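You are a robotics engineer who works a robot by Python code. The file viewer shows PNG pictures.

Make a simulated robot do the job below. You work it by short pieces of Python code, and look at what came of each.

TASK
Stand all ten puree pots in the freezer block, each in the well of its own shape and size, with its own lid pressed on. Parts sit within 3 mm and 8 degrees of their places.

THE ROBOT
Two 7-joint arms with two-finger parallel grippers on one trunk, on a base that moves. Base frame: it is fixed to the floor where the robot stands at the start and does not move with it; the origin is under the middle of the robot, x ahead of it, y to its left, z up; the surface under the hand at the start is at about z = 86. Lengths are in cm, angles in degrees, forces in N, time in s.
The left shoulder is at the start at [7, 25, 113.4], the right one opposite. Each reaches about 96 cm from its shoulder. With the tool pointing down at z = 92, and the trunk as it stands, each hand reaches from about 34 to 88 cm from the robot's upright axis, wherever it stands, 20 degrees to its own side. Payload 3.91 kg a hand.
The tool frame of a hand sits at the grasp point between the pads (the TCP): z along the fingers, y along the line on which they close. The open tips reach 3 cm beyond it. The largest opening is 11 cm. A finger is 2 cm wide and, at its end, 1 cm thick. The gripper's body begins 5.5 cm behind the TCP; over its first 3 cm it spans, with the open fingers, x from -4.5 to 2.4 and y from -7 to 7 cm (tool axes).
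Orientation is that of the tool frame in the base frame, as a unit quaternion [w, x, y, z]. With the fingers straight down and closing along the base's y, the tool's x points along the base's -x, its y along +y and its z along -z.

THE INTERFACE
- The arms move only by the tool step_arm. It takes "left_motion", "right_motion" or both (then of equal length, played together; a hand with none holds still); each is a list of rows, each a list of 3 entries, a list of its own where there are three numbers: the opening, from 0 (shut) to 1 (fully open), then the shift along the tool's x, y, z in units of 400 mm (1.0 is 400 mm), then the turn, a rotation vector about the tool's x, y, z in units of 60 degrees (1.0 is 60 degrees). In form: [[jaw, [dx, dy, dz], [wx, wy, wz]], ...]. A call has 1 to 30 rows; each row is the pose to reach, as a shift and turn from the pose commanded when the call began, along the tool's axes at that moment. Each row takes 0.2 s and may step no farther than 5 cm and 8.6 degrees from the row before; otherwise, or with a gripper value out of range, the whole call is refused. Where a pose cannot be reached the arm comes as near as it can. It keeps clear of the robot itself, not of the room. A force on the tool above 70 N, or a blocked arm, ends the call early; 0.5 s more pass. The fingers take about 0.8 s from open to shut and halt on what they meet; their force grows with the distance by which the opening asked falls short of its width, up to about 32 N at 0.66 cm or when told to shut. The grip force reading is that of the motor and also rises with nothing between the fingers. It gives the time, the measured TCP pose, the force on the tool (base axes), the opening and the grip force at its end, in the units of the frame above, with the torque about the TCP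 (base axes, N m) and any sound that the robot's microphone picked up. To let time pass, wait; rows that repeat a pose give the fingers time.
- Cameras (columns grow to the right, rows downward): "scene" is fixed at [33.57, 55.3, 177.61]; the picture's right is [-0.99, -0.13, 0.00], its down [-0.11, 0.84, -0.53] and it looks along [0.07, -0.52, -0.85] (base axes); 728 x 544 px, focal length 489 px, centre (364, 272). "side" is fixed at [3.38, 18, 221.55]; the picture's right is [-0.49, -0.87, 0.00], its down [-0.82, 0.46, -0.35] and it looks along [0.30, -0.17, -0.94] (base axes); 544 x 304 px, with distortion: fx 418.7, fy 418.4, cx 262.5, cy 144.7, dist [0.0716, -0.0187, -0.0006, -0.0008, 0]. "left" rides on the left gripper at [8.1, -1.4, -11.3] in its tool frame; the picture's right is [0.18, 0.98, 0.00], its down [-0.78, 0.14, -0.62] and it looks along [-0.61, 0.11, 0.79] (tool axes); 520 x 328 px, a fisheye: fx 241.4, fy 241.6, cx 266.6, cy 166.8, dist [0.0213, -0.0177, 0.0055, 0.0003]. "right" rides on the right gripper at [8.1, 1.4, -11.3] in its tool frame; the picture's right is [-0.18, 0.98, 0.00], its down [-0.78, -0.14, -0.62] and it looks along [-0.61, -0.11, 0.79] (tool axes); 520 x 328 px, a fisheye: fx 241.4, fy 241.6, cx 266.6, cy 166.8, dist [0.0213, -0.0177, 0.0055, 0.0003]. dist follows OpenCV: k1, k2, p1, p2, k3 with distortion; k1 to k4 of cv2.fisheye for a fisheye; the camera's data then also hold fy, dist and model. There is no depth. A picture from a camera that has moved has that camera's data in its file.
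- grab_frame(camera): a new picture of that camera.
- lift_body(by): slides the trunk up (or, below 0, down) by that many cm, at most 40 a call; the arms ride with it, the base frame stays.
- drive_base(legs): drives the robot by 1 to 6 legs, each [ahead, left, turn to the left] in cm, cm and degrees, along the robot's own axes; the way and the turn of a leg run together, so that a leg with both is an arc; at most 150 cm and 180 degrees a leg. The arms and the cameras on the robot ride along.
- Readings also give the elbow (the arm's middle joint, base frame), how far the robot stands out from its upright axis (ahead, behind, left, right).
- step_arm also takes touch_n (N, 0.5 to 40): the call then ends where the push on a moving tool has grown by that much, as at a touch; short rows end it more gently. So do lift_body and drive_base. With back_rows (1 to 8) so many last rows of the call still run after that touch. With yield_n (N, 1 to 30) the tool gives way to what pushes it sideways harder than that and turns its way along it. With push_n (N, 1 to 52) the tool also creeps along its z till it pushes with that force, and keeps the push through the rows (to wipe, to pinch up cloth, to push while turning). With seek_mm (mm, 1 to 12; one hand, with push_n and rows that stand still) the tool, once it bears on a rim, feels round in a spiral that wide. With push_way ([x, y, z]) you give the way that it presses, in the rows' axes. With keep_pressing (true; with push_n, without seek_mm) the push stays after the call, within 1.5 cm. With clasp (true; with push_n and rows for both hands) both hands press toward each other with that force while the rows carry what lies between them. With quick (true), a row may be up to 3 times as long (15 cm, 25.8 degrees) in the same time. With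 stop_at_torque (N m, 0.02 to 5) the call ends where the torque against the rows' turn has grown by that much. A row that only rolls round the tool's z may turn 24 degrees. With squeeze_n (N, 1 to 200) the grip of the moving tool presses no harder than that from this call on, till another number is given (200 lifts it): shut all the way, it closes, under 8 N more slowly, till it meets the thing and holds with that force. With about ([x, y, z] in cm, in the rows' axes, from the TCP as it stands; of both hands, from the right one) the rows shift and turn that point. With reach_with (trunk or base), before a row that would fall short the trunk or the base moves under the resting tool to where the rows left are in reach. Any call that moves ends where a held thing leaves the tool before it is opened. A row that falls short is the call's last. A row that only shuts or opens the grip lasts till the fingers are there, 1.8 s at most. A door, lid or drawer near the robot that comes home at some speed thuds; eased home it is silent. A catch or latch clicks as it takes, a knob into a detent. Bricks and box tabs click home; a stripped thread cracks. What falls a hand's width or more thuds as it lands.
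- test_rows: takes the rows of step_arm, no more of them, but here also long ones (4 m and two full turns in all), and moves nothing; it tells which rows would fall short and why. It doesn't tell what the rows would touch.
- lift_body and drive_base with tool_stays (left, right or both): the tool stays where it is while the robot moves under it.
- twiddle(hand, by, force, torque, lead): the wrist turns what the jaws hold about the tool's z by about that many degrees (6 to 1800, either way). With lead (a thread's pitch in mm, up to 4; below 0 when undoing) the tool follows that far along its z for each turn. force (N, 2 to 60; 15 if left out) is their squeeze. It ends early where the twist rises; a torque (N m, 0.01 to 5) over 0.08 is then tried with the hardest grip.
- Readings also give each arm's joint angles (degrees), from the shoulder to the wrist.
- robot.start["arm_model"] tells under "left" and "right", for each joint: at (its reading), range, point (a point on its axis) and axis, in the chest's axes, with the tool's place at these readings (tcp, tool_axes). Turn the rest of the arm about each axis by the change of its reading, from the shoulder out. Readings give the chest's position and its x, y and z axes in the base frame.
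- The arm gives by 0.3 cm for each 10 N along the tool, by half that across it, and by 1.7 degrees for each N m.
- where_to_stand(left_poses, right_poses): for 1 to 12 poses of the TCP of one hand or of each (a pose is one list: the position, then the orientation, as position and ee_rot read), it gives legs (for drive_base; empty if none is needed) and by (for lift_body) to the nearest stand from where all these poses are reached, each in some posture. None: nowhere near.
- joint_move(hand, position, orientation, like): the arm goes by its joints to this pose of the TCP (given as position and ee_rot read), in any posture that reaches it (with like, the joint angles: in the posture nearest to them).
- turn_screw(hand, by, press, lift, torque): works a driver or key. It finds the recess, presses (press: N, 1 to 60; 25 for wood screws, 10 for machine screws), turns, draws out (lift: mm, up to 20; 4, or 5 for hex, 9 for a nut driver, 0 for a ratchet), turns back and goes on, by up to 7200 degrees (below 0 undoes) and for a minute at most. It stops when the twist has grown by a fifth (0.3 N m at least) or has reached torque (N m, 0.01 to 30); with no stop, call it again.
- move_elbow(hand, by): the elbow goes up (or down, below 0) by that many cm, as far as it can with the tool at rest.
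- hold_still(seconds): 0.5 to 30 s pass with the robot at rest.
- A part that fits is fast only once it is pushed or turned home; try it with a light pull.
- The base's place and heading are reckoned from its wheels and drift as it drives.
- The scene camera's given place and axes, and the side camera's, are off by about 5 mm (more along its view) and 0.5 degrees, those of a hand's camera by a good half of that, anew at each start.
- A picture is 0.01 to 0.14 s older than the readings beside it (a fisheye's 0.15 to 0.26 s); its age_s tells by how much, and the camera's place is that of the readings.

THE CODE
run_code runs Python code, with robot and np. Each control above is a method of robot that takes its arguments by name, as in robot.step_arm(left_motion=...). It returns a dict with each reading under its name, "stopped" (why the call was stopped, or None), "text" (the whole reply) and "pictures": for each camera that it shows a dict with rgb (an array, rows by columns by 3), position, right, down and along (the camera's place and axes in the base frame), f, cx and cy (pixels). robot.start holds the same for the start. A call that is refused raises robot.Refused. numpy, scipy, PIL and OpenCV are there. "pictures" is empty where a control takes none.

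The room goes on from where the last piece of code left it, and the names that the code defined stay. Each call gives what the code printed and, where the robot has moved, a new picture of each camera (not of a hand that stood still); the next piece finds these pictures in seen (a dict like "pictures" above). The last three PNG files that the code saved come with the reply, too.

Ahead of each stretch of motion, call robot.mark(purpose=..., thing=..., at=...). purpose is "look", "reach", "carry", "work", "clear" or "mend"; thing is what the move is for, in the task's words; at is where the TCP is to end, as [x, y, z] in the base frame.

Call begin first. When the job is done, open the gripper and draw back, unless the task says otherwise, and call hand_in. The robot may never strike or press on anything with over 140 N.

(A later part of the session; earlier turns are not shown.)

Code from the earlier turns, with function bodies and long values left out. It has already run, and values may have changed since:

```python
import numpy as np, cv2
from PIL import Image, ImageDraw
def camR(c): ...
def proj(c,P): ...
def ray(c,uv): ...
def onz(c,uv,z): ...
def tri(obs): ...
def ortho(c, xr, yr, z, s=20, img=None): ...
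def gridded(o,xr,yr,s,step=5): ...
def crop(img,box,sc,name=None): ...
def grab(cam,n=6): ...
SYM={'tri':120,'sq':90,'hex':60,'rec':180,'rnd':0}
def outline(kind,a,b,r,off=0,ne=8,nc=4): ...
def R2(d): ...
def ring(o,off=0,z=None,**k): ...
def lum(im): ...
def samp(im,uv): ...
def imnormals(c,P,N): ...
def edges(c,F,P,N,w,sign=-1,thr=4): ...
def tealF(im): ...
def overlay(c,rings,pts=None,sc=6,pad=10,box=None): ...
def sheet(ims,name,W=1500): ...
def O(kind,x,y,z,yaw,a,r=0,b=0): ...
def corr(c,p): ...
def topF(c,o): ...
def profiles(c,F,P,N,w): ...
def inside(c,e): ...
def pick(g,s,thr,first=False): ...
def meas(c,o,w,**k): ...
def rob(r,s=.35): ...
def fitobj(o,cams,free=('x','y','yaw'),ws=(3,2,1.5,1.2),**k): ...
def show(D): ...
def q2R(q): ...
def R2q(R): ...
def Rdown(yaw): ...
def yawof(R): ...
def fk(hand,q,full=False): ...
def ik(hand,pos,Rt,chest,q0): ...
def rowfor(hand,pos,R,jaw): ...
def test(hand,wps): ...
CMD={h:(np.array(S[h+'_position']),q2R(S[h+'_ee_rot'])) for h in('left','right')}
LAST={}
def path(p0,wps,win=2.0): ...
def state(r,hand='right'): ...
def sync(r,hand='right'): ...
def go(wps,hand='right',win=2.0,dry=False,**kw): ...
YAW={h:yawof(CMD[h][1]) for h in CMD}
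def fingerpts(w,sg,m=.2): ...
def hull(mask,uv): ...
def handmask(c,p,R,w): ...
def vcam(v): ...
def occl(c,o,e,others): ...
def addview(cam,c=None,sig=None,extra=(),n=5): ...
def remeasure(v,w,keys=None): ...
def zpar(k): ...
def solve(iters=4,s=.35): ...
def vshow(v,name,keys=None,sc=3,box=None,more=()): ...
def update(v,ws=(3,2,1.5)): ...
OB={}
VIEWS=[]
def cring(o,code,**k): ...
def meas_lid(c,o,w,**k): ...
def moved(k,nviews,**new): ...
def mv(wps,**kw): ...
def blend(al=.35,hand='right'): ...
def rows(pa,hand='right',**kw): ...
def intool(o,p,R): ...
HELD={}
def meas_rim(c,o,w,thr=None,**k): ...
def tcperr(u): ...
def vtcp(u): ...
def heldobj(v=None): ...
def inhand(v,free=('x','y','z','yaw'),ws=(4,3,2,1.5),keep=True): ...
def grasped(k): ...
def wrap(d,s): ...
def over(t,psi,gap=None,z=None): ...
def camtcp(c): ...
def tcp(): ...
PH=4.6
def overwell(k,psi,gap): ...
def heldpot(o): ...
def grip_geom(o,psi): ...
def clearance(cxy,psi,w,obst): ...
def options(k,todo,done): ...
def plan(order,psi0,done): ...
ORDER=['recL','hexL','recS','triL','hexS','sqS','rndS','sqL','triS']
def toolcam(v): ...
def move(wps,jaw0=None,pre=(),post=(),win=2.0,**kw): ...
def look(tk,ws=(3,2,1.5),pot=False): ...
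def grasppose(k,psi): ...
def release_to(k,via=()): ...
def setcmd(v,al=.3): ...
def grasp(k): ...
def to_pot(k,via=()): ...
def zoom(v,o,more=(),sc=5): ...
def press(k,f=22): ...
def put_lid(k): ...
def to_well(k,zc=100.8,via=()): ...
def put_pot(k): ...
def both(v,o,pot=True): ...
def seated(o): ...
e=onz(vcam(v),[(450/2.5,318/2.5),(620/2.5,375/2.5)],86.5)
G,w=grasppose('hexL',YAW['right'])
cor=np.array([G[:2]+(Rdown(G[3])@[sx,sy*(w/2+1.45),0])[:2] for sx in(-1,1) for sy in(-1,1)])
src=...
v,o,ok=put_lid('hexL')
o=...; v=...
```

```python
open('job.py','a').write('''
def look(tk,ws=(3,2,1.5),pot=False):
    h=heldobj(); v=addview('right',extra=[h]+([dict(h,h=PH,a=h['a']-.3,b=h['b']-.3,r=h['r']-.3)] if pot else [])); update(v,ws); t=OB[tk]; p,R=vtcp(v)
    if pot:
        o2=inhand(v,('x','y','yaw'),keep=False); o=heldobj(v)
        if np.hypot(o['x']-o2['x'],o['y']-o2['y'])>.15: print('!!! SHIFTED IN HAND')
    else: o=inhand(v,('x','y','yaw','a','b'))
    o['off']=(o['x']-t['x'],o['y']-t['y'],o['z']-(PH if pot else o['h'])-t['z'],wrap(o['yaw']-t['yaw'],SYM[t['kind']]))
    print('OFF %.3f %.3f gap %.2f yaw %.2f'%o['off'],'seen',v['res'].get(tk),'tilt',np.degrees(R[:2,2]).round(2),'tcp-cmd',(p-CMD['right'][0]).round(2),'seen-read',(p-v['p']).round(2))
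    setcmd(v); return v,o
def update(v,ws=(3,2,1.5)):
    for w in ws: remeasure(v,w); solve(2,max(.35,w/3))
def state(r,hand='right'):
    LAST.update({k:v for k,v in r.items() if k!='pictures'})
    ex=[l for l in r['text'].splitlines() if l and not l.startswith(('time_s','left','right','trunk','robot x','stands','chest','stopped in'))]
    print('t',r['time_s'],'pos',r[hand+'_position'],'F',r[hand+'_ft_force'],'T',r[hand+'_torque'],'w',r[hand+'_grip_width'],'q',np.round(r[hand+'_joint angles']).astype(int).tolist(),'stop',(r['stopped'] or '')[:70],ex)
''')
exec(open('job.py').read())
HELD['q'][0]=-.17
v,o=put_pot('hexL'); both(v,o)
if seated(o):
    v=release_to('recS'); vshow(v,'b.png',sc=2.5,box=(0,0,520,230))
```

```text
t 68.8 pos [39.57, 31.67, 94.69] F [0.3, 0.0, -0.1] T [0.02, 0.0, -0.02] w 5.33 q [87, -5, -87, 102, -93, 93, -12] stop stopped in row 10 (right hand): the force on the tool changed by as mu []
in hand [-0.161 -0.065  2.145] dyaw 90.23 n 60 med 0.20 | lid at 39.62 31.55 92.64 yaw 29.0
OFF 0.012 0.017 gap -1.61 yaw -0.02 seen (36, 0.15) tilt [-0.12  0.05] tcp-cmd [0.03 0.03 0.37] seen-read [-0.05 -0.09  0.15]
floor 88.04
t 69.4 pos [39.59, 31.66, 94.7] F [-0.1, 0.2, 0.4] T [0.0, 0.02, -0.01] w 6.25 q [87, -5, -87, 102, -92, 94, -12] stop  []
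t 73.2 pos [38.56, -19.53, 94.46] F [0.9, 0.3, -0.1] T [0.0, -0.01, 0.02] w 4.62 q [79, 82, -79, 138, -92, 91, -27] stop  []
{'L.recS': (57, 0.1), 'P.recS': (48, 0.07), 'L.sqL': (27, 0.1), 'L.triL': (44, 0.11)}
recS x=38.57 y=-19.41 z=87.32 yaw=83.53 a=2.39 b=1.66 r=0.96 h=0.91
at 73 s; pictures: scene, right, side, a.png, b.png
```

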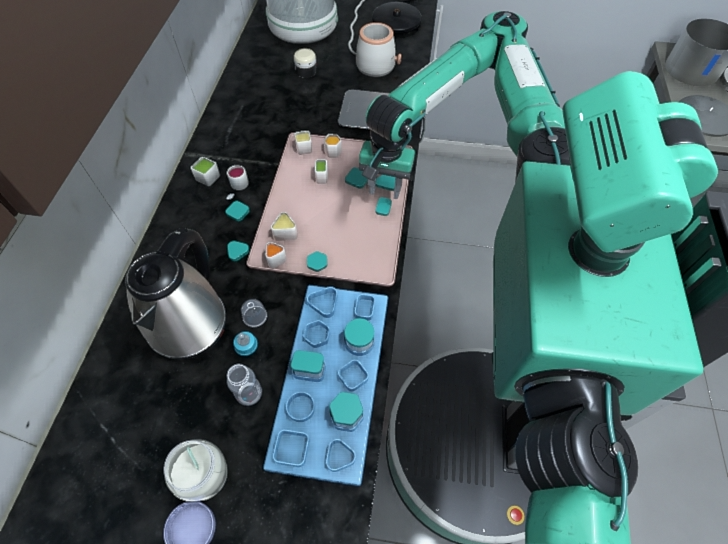

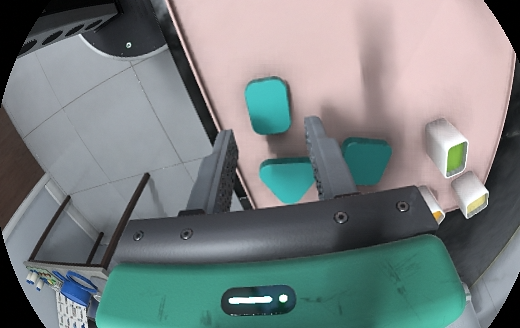

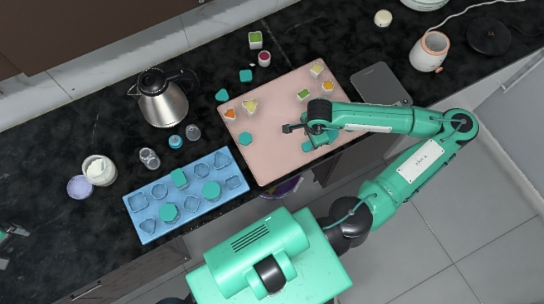

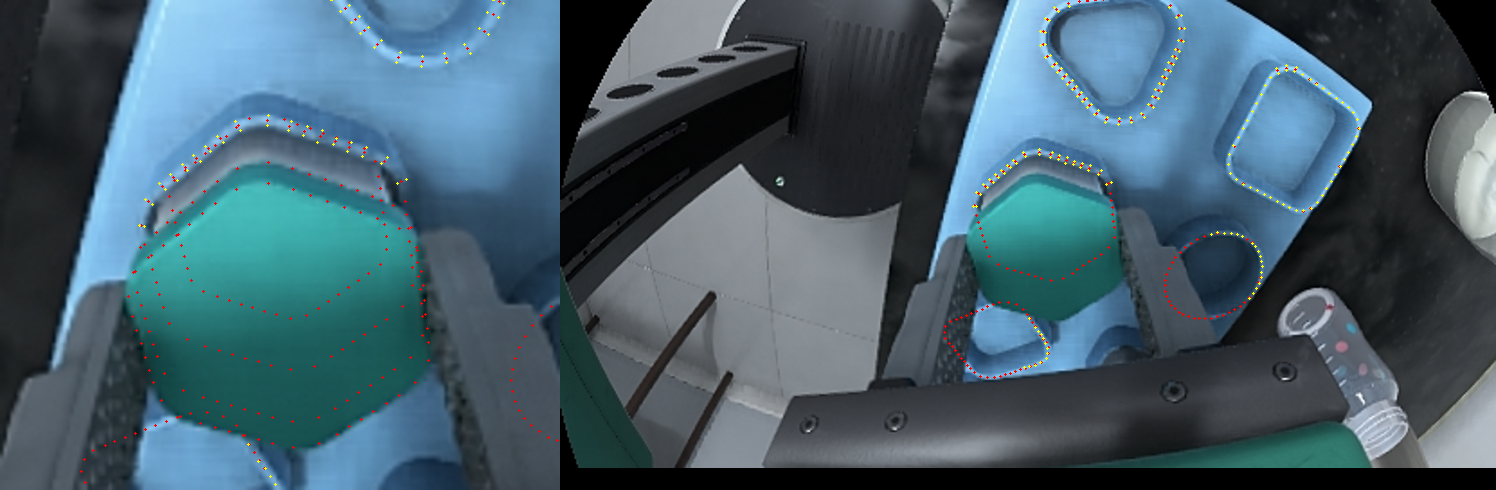

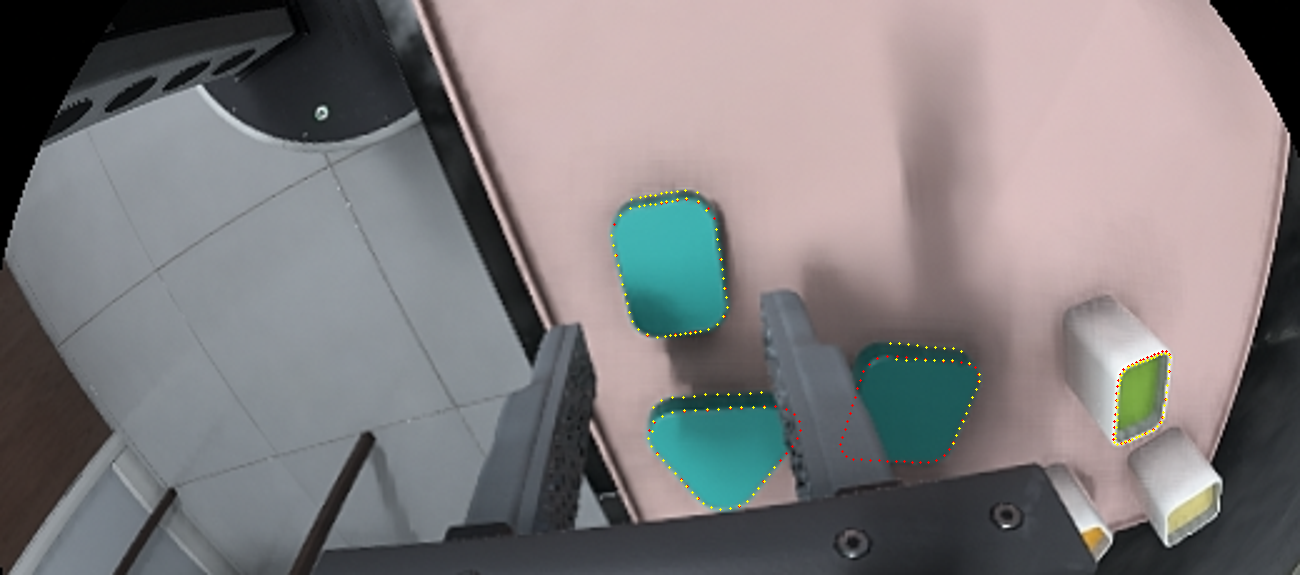

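```python
def fetch(k,via=()):
    global v,o
    G,w=grasppose(k,YAW['right']); v,o=grasp(k); zoom(v,o,sc=3).save('b.png')
    assert abs(LAST['right_grip_width']-w)<.2
    v,o=to_pot(k,via); print(v['res']); both(v,o,False)
def close_and_carry(k,**kw):
    global v,o
    v,o,ok=put_lid(k); print('snapped',ok); zoom(v,o,[ring(OB['P.'+k],.08,OB['P.'+k]['z']-4.36)[0]],3.5).save('b.png')
    if ok: v,o=to_well(k,**kw); print(v['res']); both(v,o)
def set_and_next(k,nx,**kw):
    global v,o
    v,o=put_pot(k); both(v,o)
    if seated(o): v=release_to(nx,**kw); vshow(v,'b.png',sc=2.5,box=(0,0,520,230))
fetch('recS')
```

```text
t 75.4 pos [38.53, -19.25, 89.41] F [1.0, 0.5, 0.5] T [0.01, -0.01, 0.01] w 3.28 q [73, 81, -83, 138, -99, 86, -27] stop  []
in hand [ 0.006 -0.05   2.009] dyaw 179.50 n 78 med 0.10 | lid at 38.52 -19.28 87.46 yaw 83.3
in hand [-0.071 -0.059  2.134] dyaw 179.55 n 79 med 0.10 | lid at 38.50 -19.35 87.33 yaw 83.4
width model 3.31 tcp [ 38.57 -19.28  89.47]
t 77.9 pos [54.98, -26.74, 97.17] F [-0.4, 0.3, -0.7] T [0.01, 0.0, -0.05] w 3.28 q [83, 70, -78, 107, -91, 96, -63] stop  []
in hand [-0.067 -0.046  2.134] dyaw 179.42 n 55 med 0.09 | lid at 55.12 -26.90 95.08 yaw 98.4
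OFF 0.106 -0.057 gap 3.39 yaw -0.16 seen (18, 0.12) tilt [0.04 0.11] tcp-cmd [ 0.09 -0.07  0.19] seen-read [-0.08 -0.02  0.27]
{'P.hexS': (19, 0.1), 'P.recS': (18, 0.12), 'L.sqL': (52, 0.1), 'P.sqL': (14, 0.04), 'L.triL': (55, 0.11), 'L.rndS': (62, 0.1), 'P.rndS': (48, 0.09)}
at 78 s; pictures: scene, right, side, b.png, a.png
```

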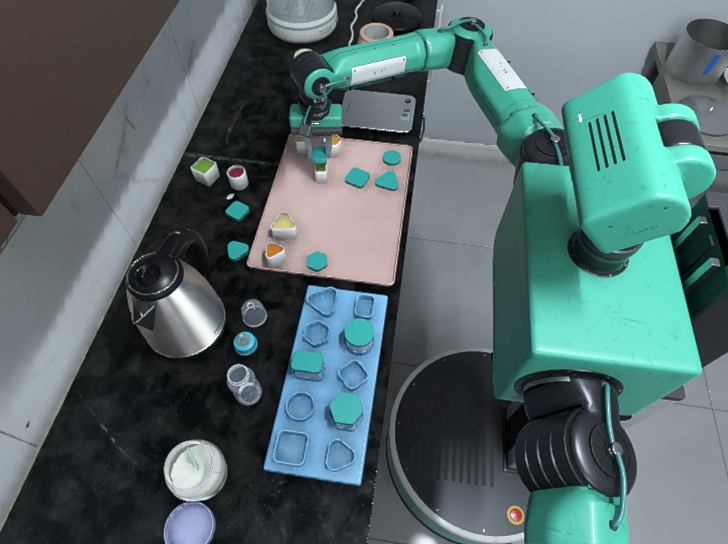

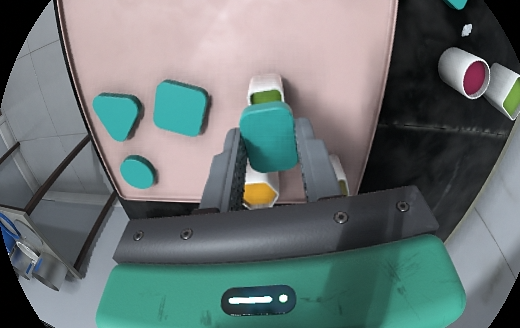

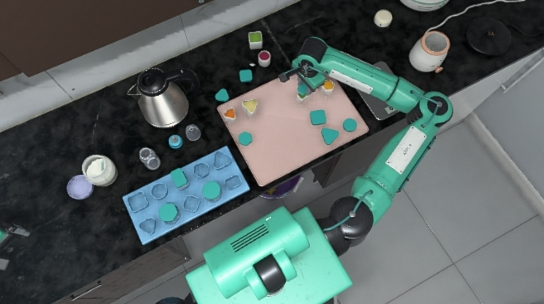

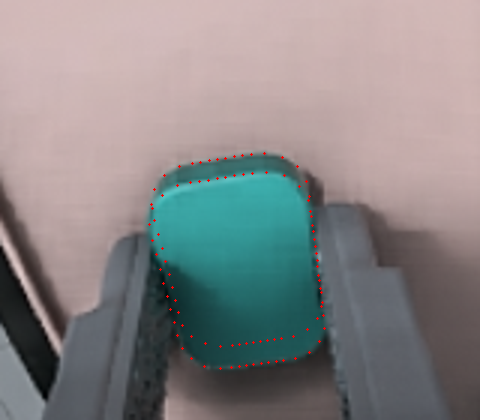

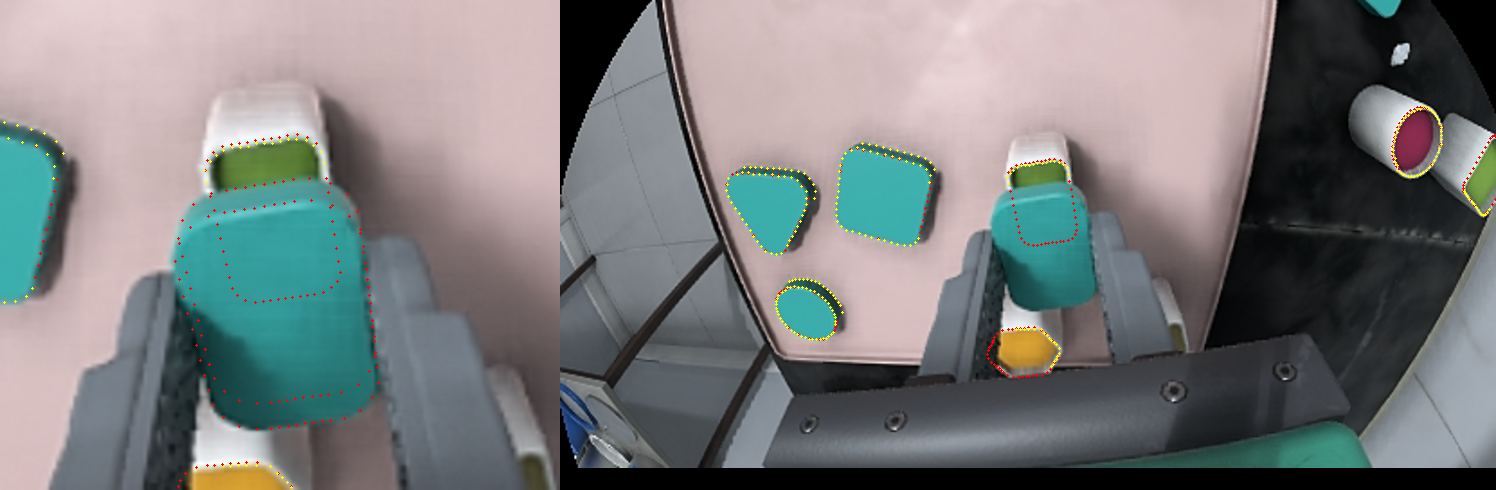

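```python
close_and_carry('recS',zc=99.3)
```

```text
t 79.3 pos [54.85, -26.75, 94.06] F [-1.0, 0.0, 0.2] T [0.01, 0.01, 0.03] w 3.28 q [80, 71, -78, 107, -93, 92, -62] stop  []
in hand [-0.067 -0.044  2.134] dyaw 179.11 n 75 med 0.09 | lid at 54.99 -26.83 92.01 yaw 98.0
OFF -0.026 -0.000 gap 0.32 yaw -0.48 seen None tilt [0.24 0.08] tcp-cmd [-0.04  0.01  0.02] seen-read [ 0.1  -0.11  0.19]
t 80.8 pos [54.86, -26.7, 93.48] F [0.3, -0.7, -0.2] T [-0.02, 0.05, 0.03] w 3.28 q [79, 71, -79, 107, -93, 92, -63] stop  []
in hand [-0.061 -0.043  2.134] dyaw 179.04 n 75 med 0.11 | lid at 55.01 -26.81 91.46 yaw 98.4
OFF -0.005 0.011 gap -0.23 yaw -0.07 seen None tilt [0.18 0.16] tcp-cmd [-0.01  0.    0.29] seen-read [0.08 0.02 0.14]
snapped False
at 81 s; pictures: scene, right, side, b.png
```

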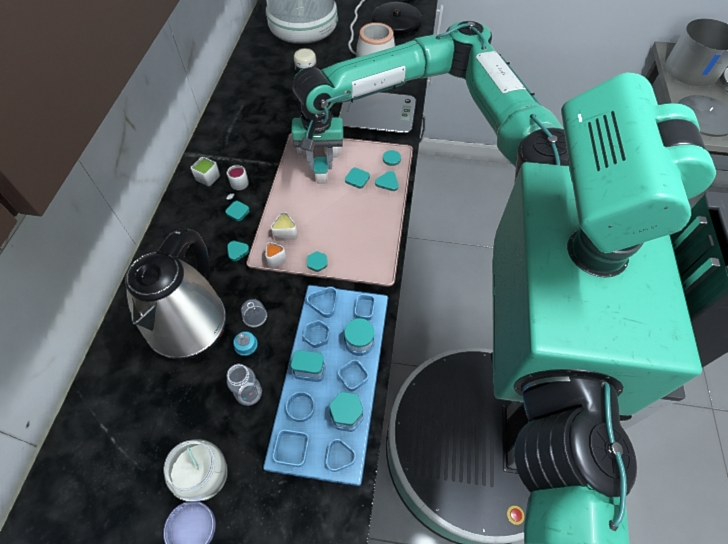

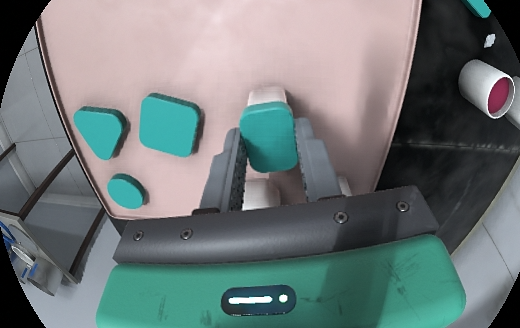

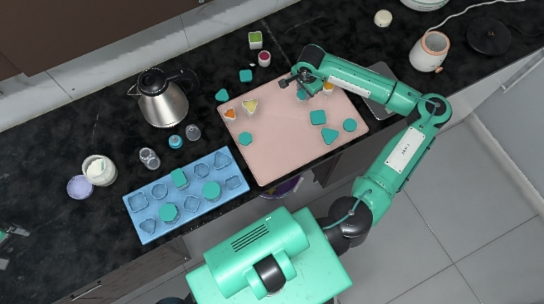

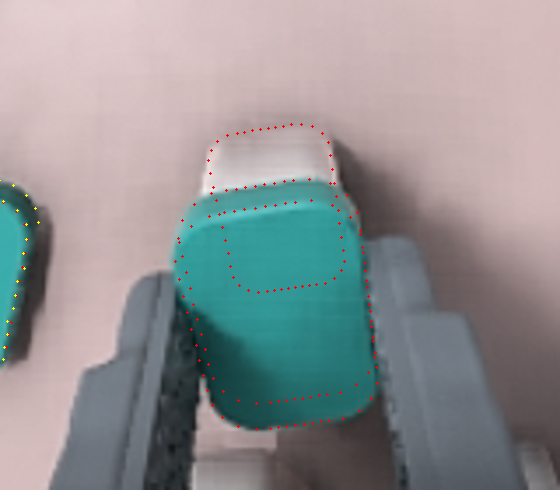

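```python
src=open('job.py').read().replace("if o['off'][2]>-.3 or r['right_ft_force'][2]>5:","if o['off'][2]>(-.35 if r['stopped'] or r['right_ft_force'][2]>2 else -.15):")
open('job.py','w').write(src); exec(src)
v,o,ok=press('recS'); print(ok)
if ok: v,o=to_well('recS',zc=99.3); print(v['res']); both(v,o)
```

```text
t 81.8 pos [54.86, -26.67, 93.08] F [-2.0, -2.5, 22.2] T [-0.15, 0.14, 0.0] w 3.28 q [79, 70, -79, 107, -94, 91, -63] stop  ['heard: snap']
in hand [-0.066 -0.034  2.134] dyaw 179.17 n 77 med 0.11 | lid at 55.02 -26.80 90.92 yaw 98.5
OFF 0.005 0.024 gap -0.77 yaw 0.01 seen None tilt [ 0.38 -0.2 ] tcp-cmd [-0.01  0.03 -0.41] seen-read [ 0.03 -0.03 -0.08]
True
t 85.3 pos [39.15, 9.41, 96.97] F [0.5, -0.5, -0.3] T [0.0, 0.04, -0.02] w 3.28 q [86, 28, -81, 131, -88, 98, 12] stop  []
in hand [-0.046 -0.047  2.134] dyaw 179.32 n 76 med 0.12 | lid at 39.19 9.35 94.97 yaw 89.4
OFF -0.061 0.005 gap 0.72 yaw 0.19 seen (16, 0.08) tilt [-0.04  0.1 ] tcp-cmd [-0.06  0.01  0.02] seen-read [0.08 0.   0.23]
{'L.hexS': (58, 0.11), 'W.hexS': (33, 0.11), 'W.recS': (16, 0.08), 'W.triL': (36, 0.14), 'L.triS': (49, 0.12), 'P.triS': (29, 0.11)}
at 85 s; pictures: scene, right, side, a.png
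```

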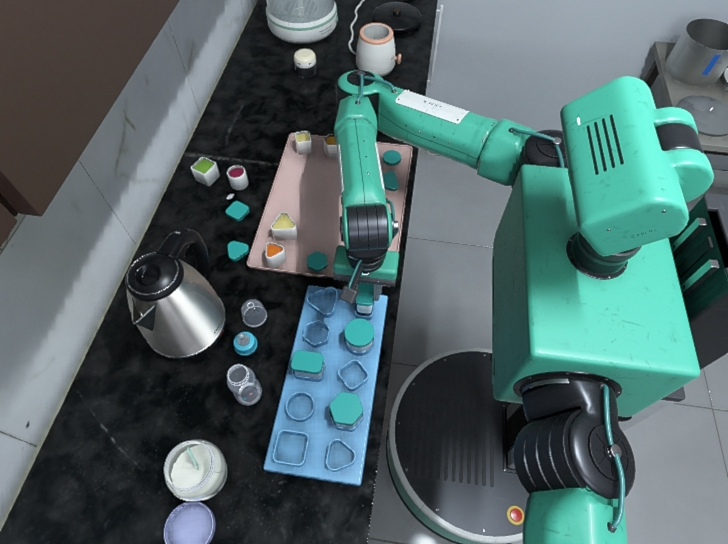

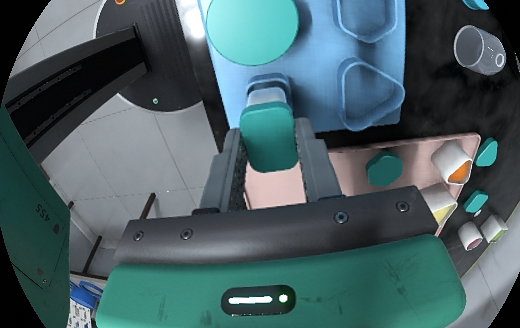

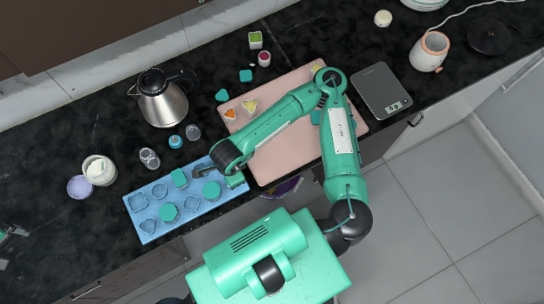

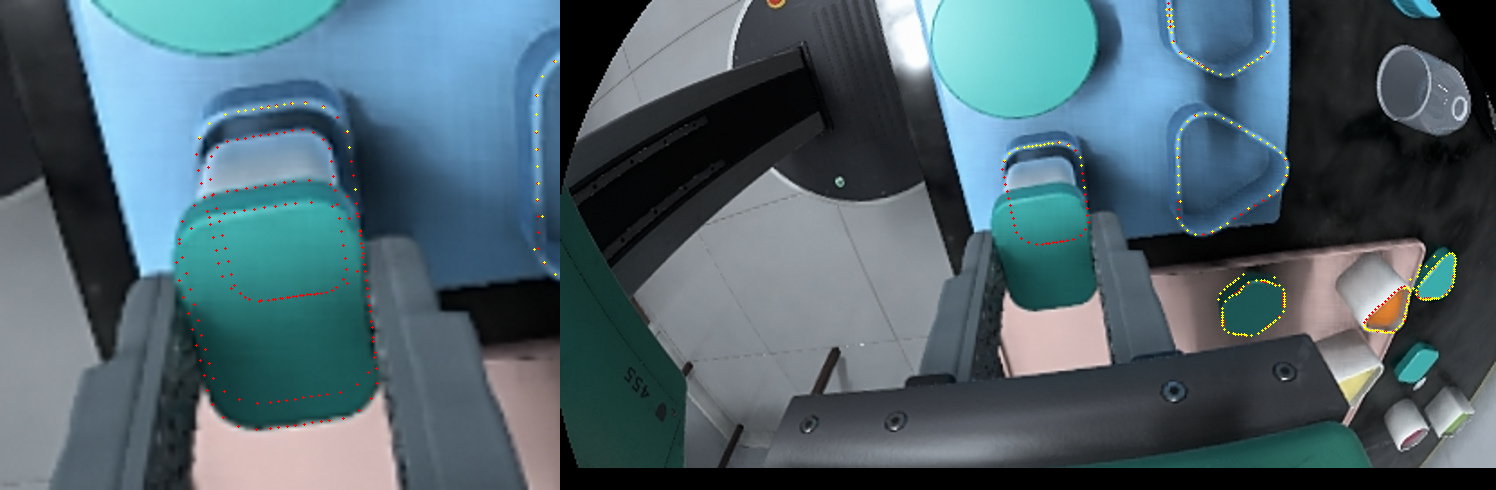

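```python
v,o=put_pot('recS'); both(v,o); print(seated(o))
u=VIEWS[15]; c=vcam(u); xr=(31,51); yr=(-42,-18); s=40
im=gridded(ortho(c,xr,yr,86.6,s),xr,yr,s,1); d=ImageDraw.Draw(im)
for ps,col in [(-132.4,'red'),(-13,'blue')]:
    G,w=grasppose('triL',ps)
    for sy in(-1,1):
        q=[G[:2]+(Rdown(G[3])@[sx,sy*(w/2+.45+t),0])[:2] for sx,t in[(-1,0),(1,0),(1,1),(-1,1)]]
        d.polygon([((yr[1]-b)*s,(xr[1]-a)*s) for a,b in q],outline=col)
im.save('b.png')
for op in options('triL',ORDER[3:],['rndL']+ORDER[:3]): print(np.round(op,1))
```

```text
t 88.1 pos [39.32, 9.45, 94.79] F [0.0, 0.2, -0.2] T [0.02, -0.03, 0.0] w 3.28 q [84, 28, -83, 131, -92, 96, 12] stop stopped in row 11 (right hand): the force on the tool changed by as mu []
in hand [-0.046 -0.065  2.135] dyaw 179.31 n 77 med 0.21 | lid at 39.22 9.37 92.61 yaw 89.4
OFF -0.007 0.020 gap -1.63 yaw 0.24 seen (30, 0.18) tilt [-0.01  0.15] tcp-cmd [-0.01  0.01  0.35] seen-read [0.01 0.04 0.1 ]
floor 88.01
True
[-192.3 -167.6 -210.9    5.5    0.9    2.3    4. ]
[-192.3 -167.6  -90.9    5.5    0.9    2.3    3.2]
[-132.3 -227.6 -150.9    5.5    1.2    2.     3.7]
[-132.3 -107.6 -150.9    5.5    1.2    4.6    3.7]
[-132.3 -107.6  -30.9    5.5    1.2    4.6    4. ]
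[ -12.3 -107.6 -150.9    5.5    0.9    4.6    3.7]
[ -12.3 -107.6  -30.9    5.5    0.9    4.6    4. ]
[-12.3  12.4 -30.9   5.5   0.9   2.3   4. ]
at 88 s; pictures: scene, right, side, a.png, b.png
```

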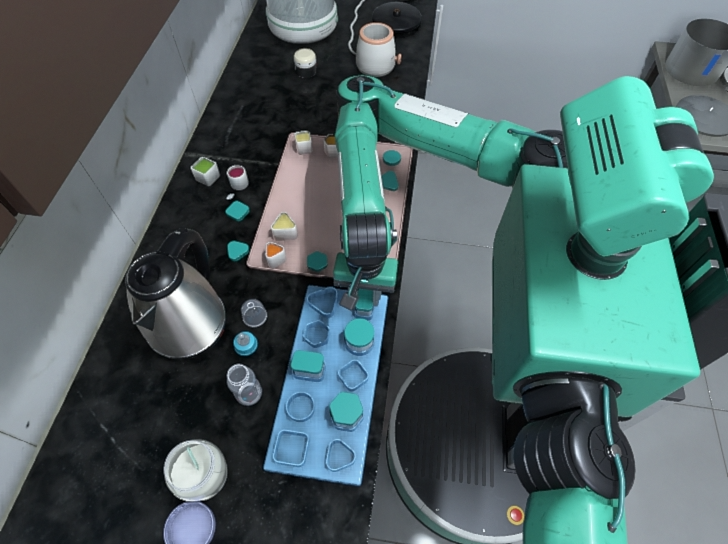

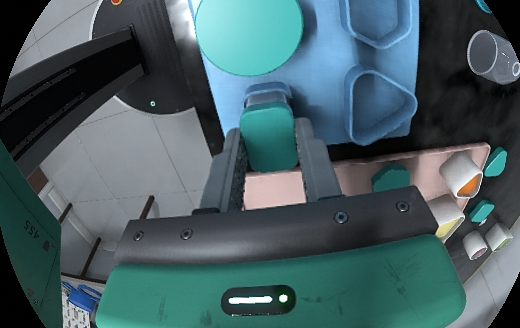

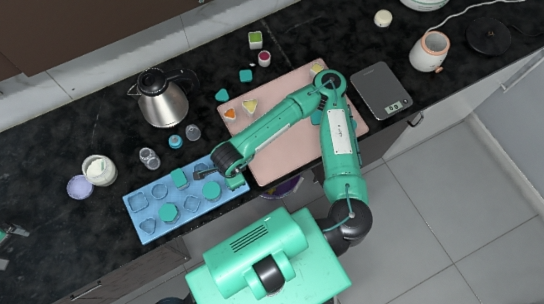

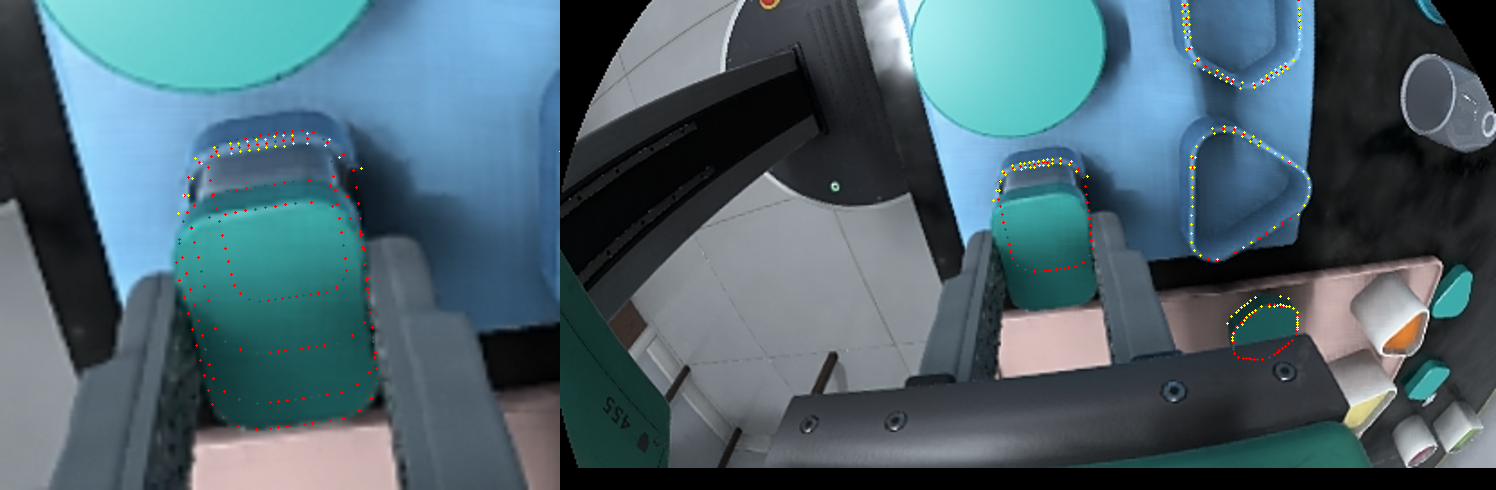

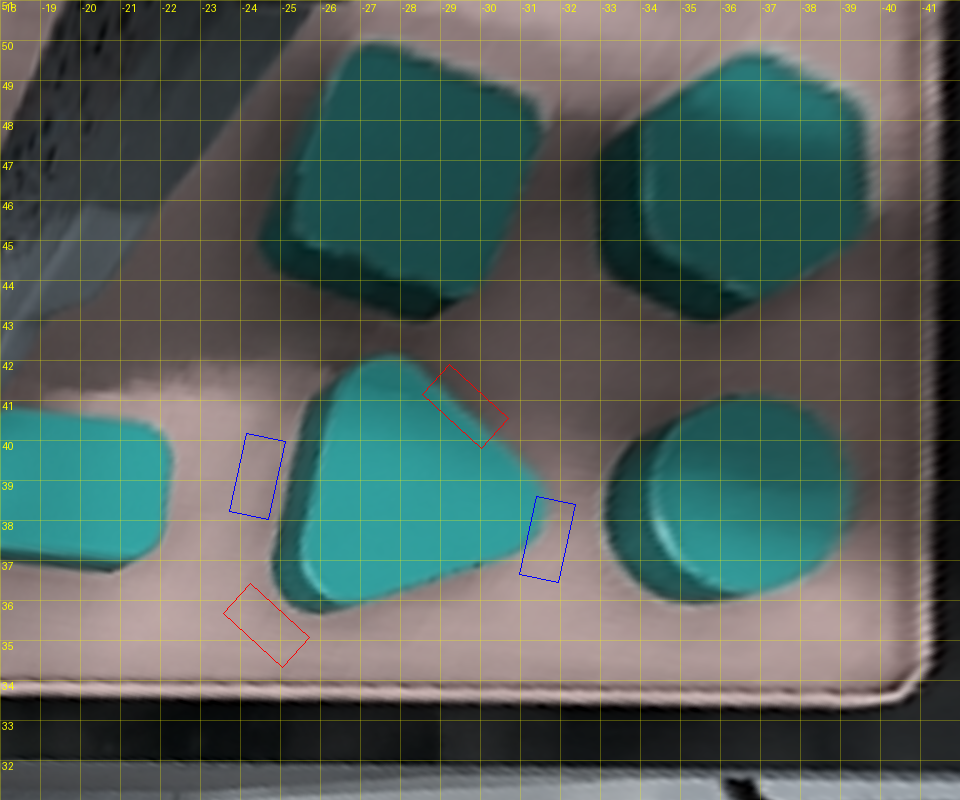

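```python
v=release_to('triL'); vshow(v,'b.png',sc=2.5,box=(0,0,520,230))
```

```text
t 88.7 pos [39.18, 9.58, 94.76] F [-0.4, 0.6, 0.1] T [0.01, 0.01, 0.02] w 4.15 q [84, 28, -83, 131, -92, 96, 12] stop  []
t 91.9 pos [37.95, -27.11, 94.4] F [-0.4, -0.1, 0.2] T [0.0, -0.03, -0.03] w 6.62 q [76, 93, -76, 134, -90, 90, -6] stop  []
{'P.hexS': (42, 0.1), 'L.sqL': (34, 0.08), 'L.triL': (52, 0.18), 'L.rndS': (12, 0.13)}
triL x=38.46 y=-27.54 z=87.33 yaw=77.70 a=2.25 b=0.00 r=1.23 h=0.91
at 92 s; pictures: scene, right, side, b.png
```

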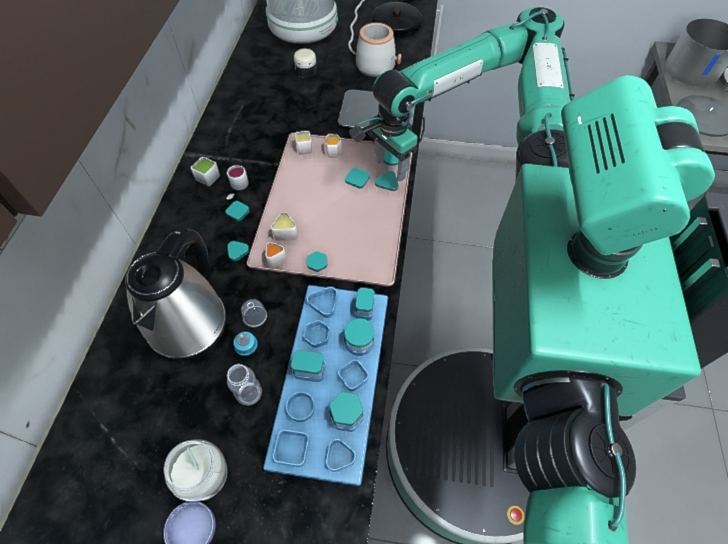

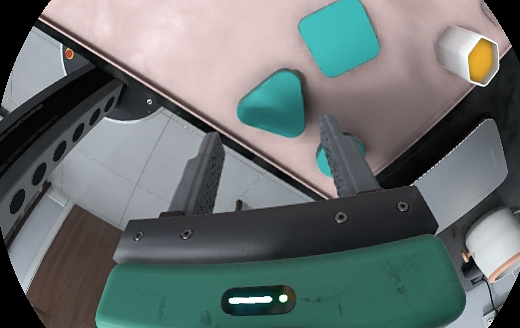

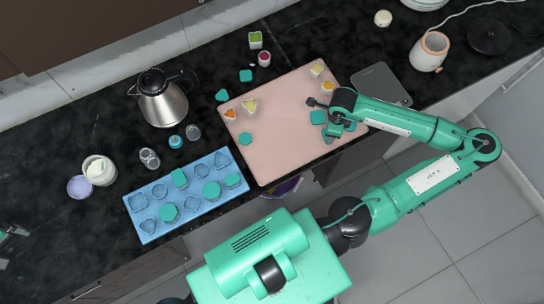

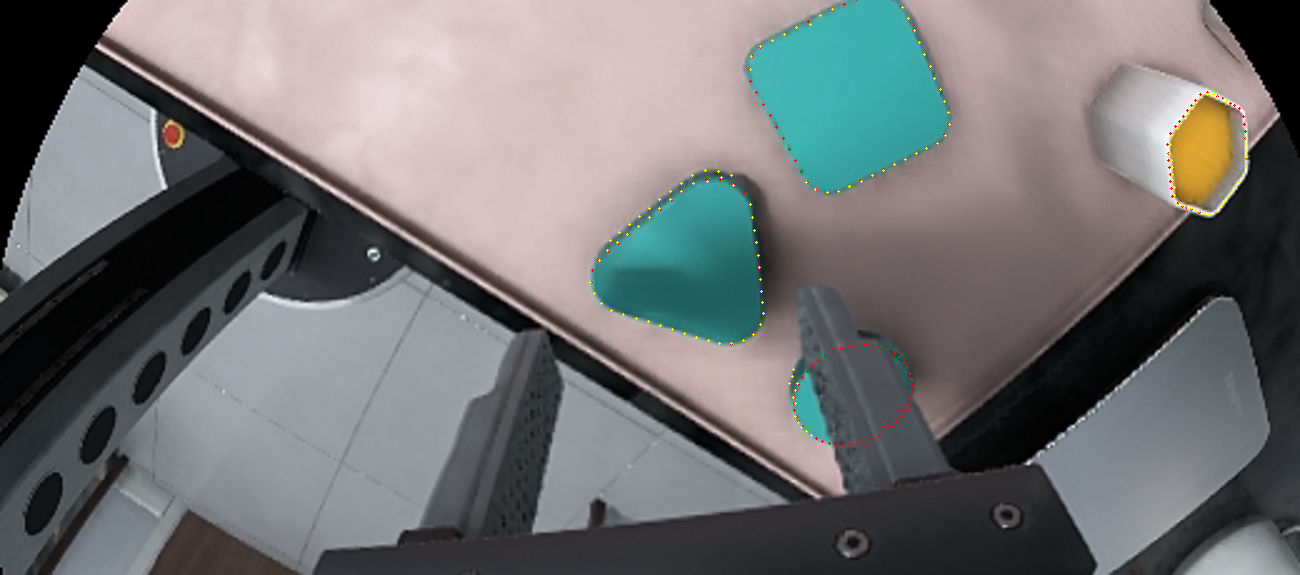

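```python
fetch('triL')
```

```text
t 94.0 pos [37.95, -26.99, 89.5] F [-0.5, -0.1, -0.6] T [0.02, 0.01, -0.03] w 5.5 q [71, 92, -80, 134, -96, 83, -6] stop  []
in hand [0.007 0.481 1.956] dyaw 209.94 n 76 med 0.11 | lid at 38.36 -27.42 87.45 yaw 77.7
in hand [-0.064  0.468  2.07 ] dyaw 209.90 n 76 med 0.10 | lid at 38.30 -27.46 87.34 yaw 77.7
width model 5.51 tcp [ 38.01 -27.1   89.41]
t 97.1 pos [59.84, -8.06, 96.95] F [0.5, 0.2, 0.1] T [-0.02, -0.01, 0.01] w 5.5 q [85, 46, -79, 103, -92, 98, -16] stop  []
in hand [-0.055  0.462  2.07 ] dyaw 209.87 n 64 med 0.11 | lid at 60.34 -8.37 94.91 yaw 102.3
OFF 0.121 0.121 gap 3.23 yaw -0.12 seen (16, 0.11) tilt [-0.2  -0.16] tcp-cmd [0.12 0.11 0.03] seen-read [-0.01  0.07  0.21]
{'L.hexS': (51, 0.12), 'P.sqL': (36, 0.08), 'P.triL': (16, 0.11), 'W.triL': (23, 0.1), 'P.rndS': (35, 0.09), 'L.triS': (14, 0.12), 'P.triS': (36, 0.07), 'L.sqS': (48, 0.12)}
at 97 s; pictures: scene, right, side, b.png, a.png
```

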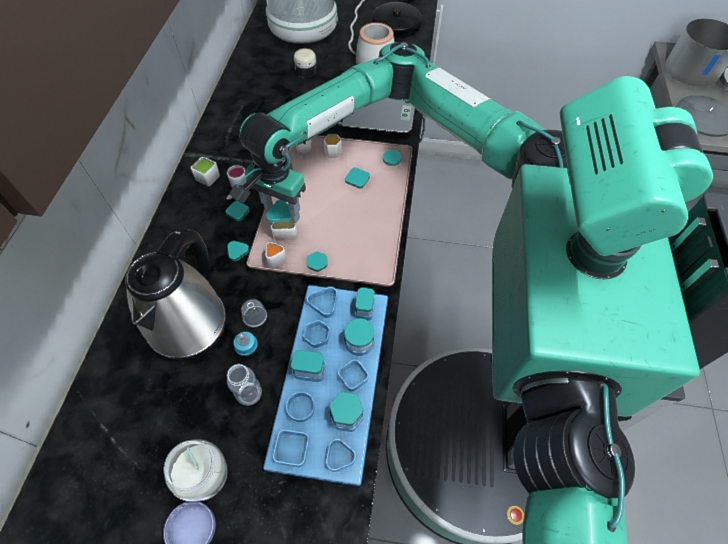

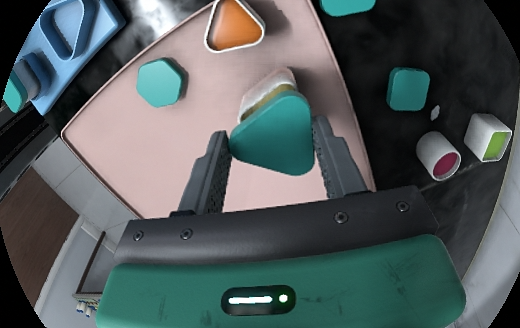

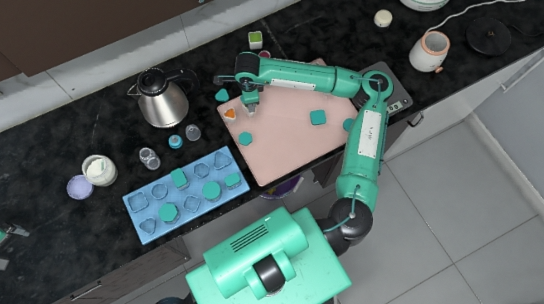

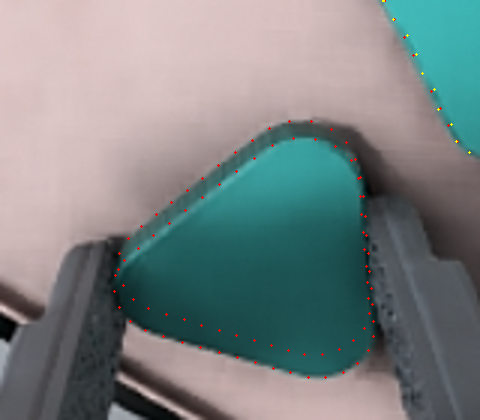

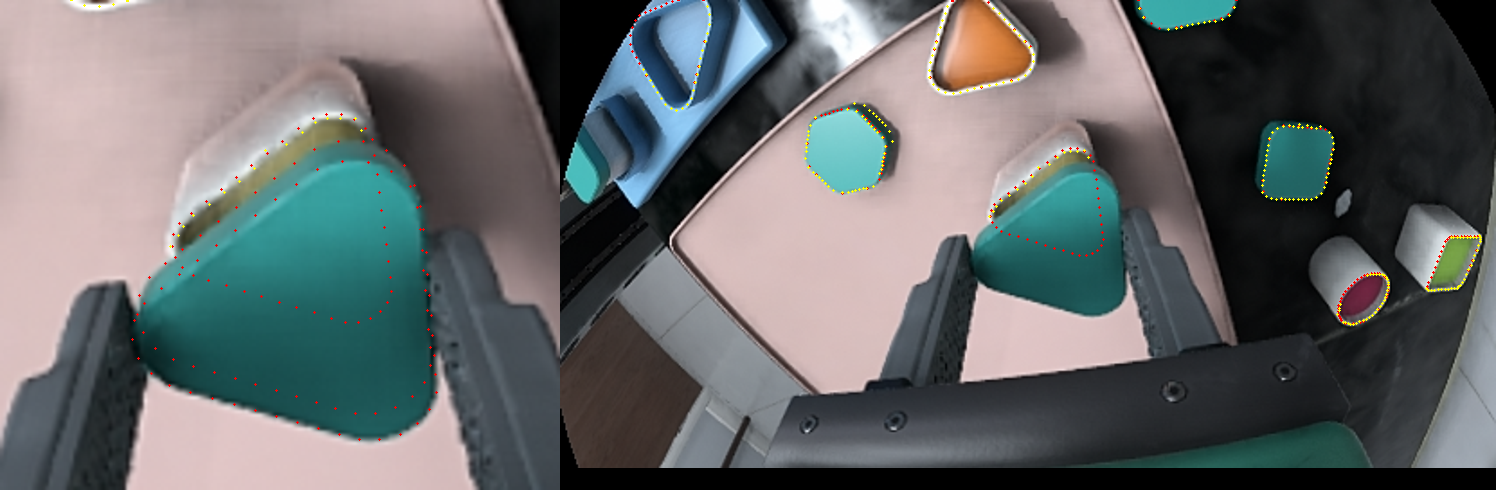

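```python
close_and_carry('triL',zc=99.8)
```

```text
t 98.5 pos [59.6, -8.36, 94.11] F [0.3, 0.3, -0.2] T [0.0, 0.02, -0.01] w 5.5 q [82, 47, -80, 104, -94, 95, -16] stop  []
in hand [-0.051  0.463  2.07 ] dyaw 209.88 n 74 med 0.09 | lid at 60.18 -8.54 92.16 yaw 102.3
OFF -0.036 -0.039 gap 0.48 yaw -0.11 seen None tilt [0.18 0.4 ] tcp-cmd [-0.04 -0.06  0.18] seen-read [-0.04  0.07  0.1 ]
t 100.0 pos [59.76, -8.33, 93.29] F [0.5, 0.4, 0.5] T [-0.02, 0.02, -0.02] w 5.5 q [82, 47, -80, 104, -95, 94, -16] stop  []
in hand [-0.057  0.463  2.07 ] dyaw 209.87 n 77 med 0.10 | lid at 60.26 -8.58 91.37 yaw 102.3
OFF 0.039 -0.081 gap -0.31 yaw -0.14 seen None tilt [0.09 0.29] tcp-cmd [ 0.05 -0.07  0.21] seen-read [-0.05 -0.01  0.1 ]
t 101.1 pos [59.72, -8.21, 93.11] F [-3.2, -0.4, 23.2] T [-0.12, 0.12, 0.02] w 5.5 q [81, 47, -80, 103, -95, 94, -17] stop  ['heard: snap']
in hand [-0.057  0.46   2.071] dyaw 209.91 n 76 med 0.10 | lid at 60.25 -8.55 90.98 yaw 102.3
OFF 0.036 -0.051 gap -0.70 yaw -0.12 seen None tilt [0.01 0.03] tcp-cmd [-0.    0.04 -0.26] seen-read [ 0.1  -0.    0.05]
snapped True
t 104.1 pos [47.54, 9.66, 96.77] F [0.2, -0.3, -0.6] T [0.05, -0.01, 0.01] w 5.5 q [85, 28, -80, 118, -91, 98, 60] stop  []
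in hand [-0.097  0.38   2.071] dyaw 210.22 n 55 med 0.17 | lid at 47.75 9.23 94.93 yaw 59.6
OFF -0.048 0.003 gap 0.72 yaw 0.18 seen (12, 0.48) tilt [-0.11  0.03] tcp-cmd [-0.05 -0.01  0.02] seen-read [-0.01  0.07  0.42]
{'L.hexS': (62, 0.14), 'W.hexS': (48, 0.1), 'W.triL': (12, 0.48), 'W.rndS': (36, 0.09), 'P.triS': (38, 0.11), 'W.triS': (18, 0.08), 'W.sqS': (41, 0.09)}
at 104 s; pictures: scene, right, side, b.png, a.png
```

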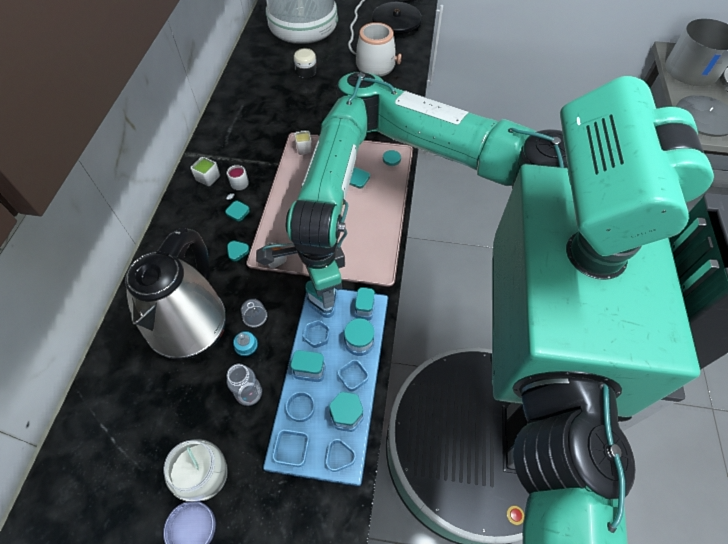

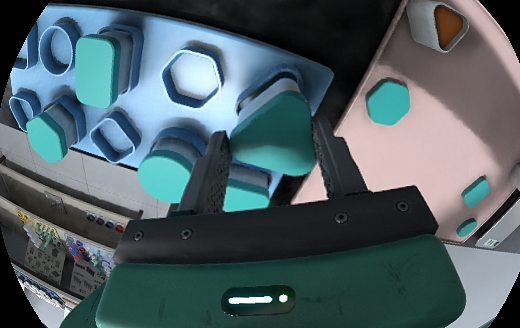

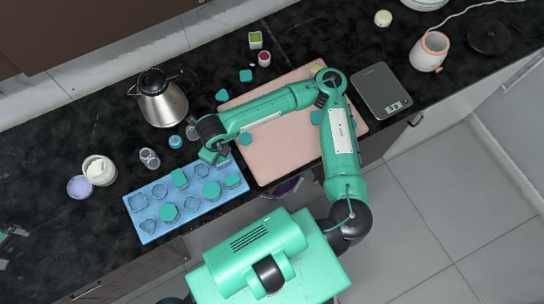

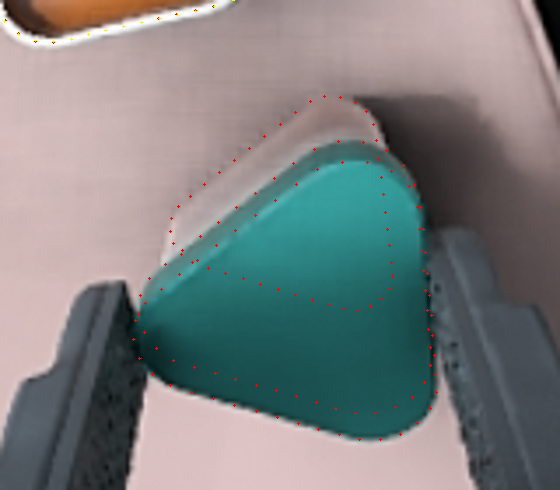

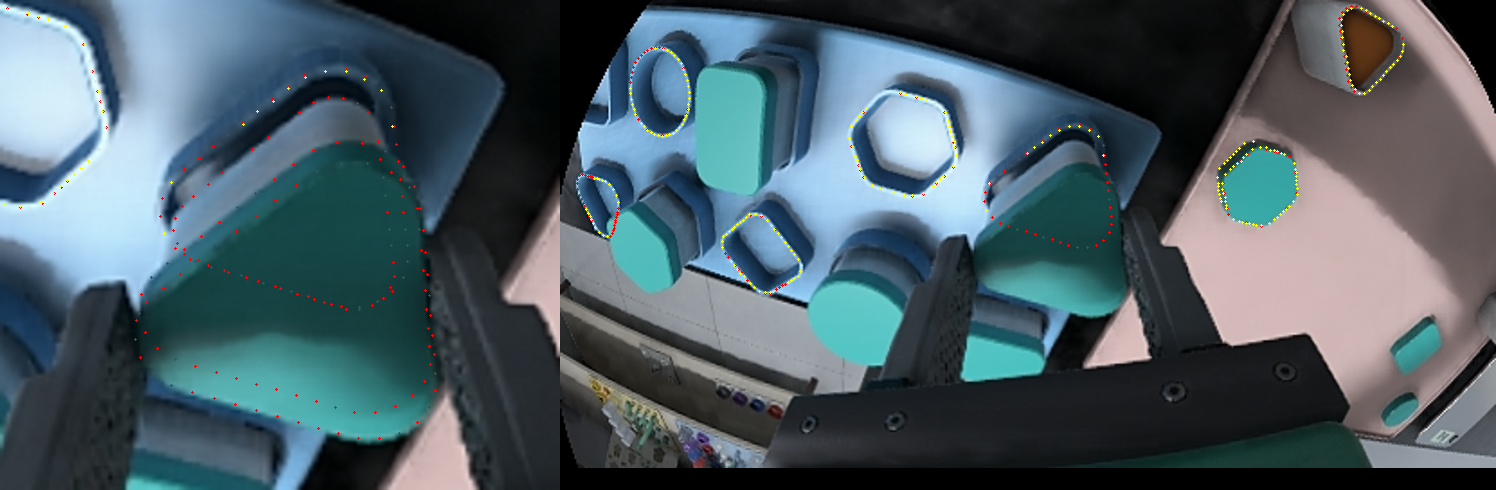

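```python
src=open('job.py').read().replace("for g in [.4,.05,-.35,-.75,-1.1,-1.35,-1.5,-1.62,-1.74,-1.86,-1.98]]","for g in [.4,.05,-.35,-.75,-1.1,-1.35,-1.5,-1.62,-1.74,-1.86,-1.98,-2.1] if T[2]+g<CMD['right'][0][2]-.08]")
open('job.py','w').write(src); exec(src)
set_and_next('triL','hexS')
```

```text
t 106.4 pos [47.66, 9.7, 94.79] F [0.1, 0.9, -0.7] T [0.04, 0.0, 0.0] w 5.5 q [83, 28, -82, 118, -93, 97, 59] stop stopped in row 9 (right hand): the force on the tool changed by as muc []
in hand [-0.083  0.387  2.071] dyaw 210.08 n 66 med 0.18 | lid at 47.82 9.18 92.60 yaw 59.5
OFF 0.014 -0.056 gap -1.60 yaw 0.26 seen (16, 0.5) tilt [-0.05  0.02] tcp-cmd [ 0.01 -0.06  0.5 ] seen-read [ 0.03 -0.01 -0.02]
floor 88.00
t 107.0 pos [47.72, 9.8, 94.68] F [0.8, -0.9, 0.5] T [-0.02, -0.02, 0.03] w 6.41 q [83, 28, -82, 118, -93, 97, 59] stop  []
t 109.1 pos [51.36, -1.47, 94.39] F [0.0, 0.0, -0.2] T [-0.03, 0.0, -0.03] w 5.59 q [81, 44, -80, 118, -94, 97, 33] stop  []
{'L.hexS': (60, 0.17), 'W.hexS': (48, 0.11), 'P.triS': (24, 0.1)}
hexS x=51.49 y=-1.67 z=87.33 yaw=10.45 a=2.25 b=0.00 r=1.01 h=0.91
at 109 s; pictures: scene, right, side, a.png, b.png
```

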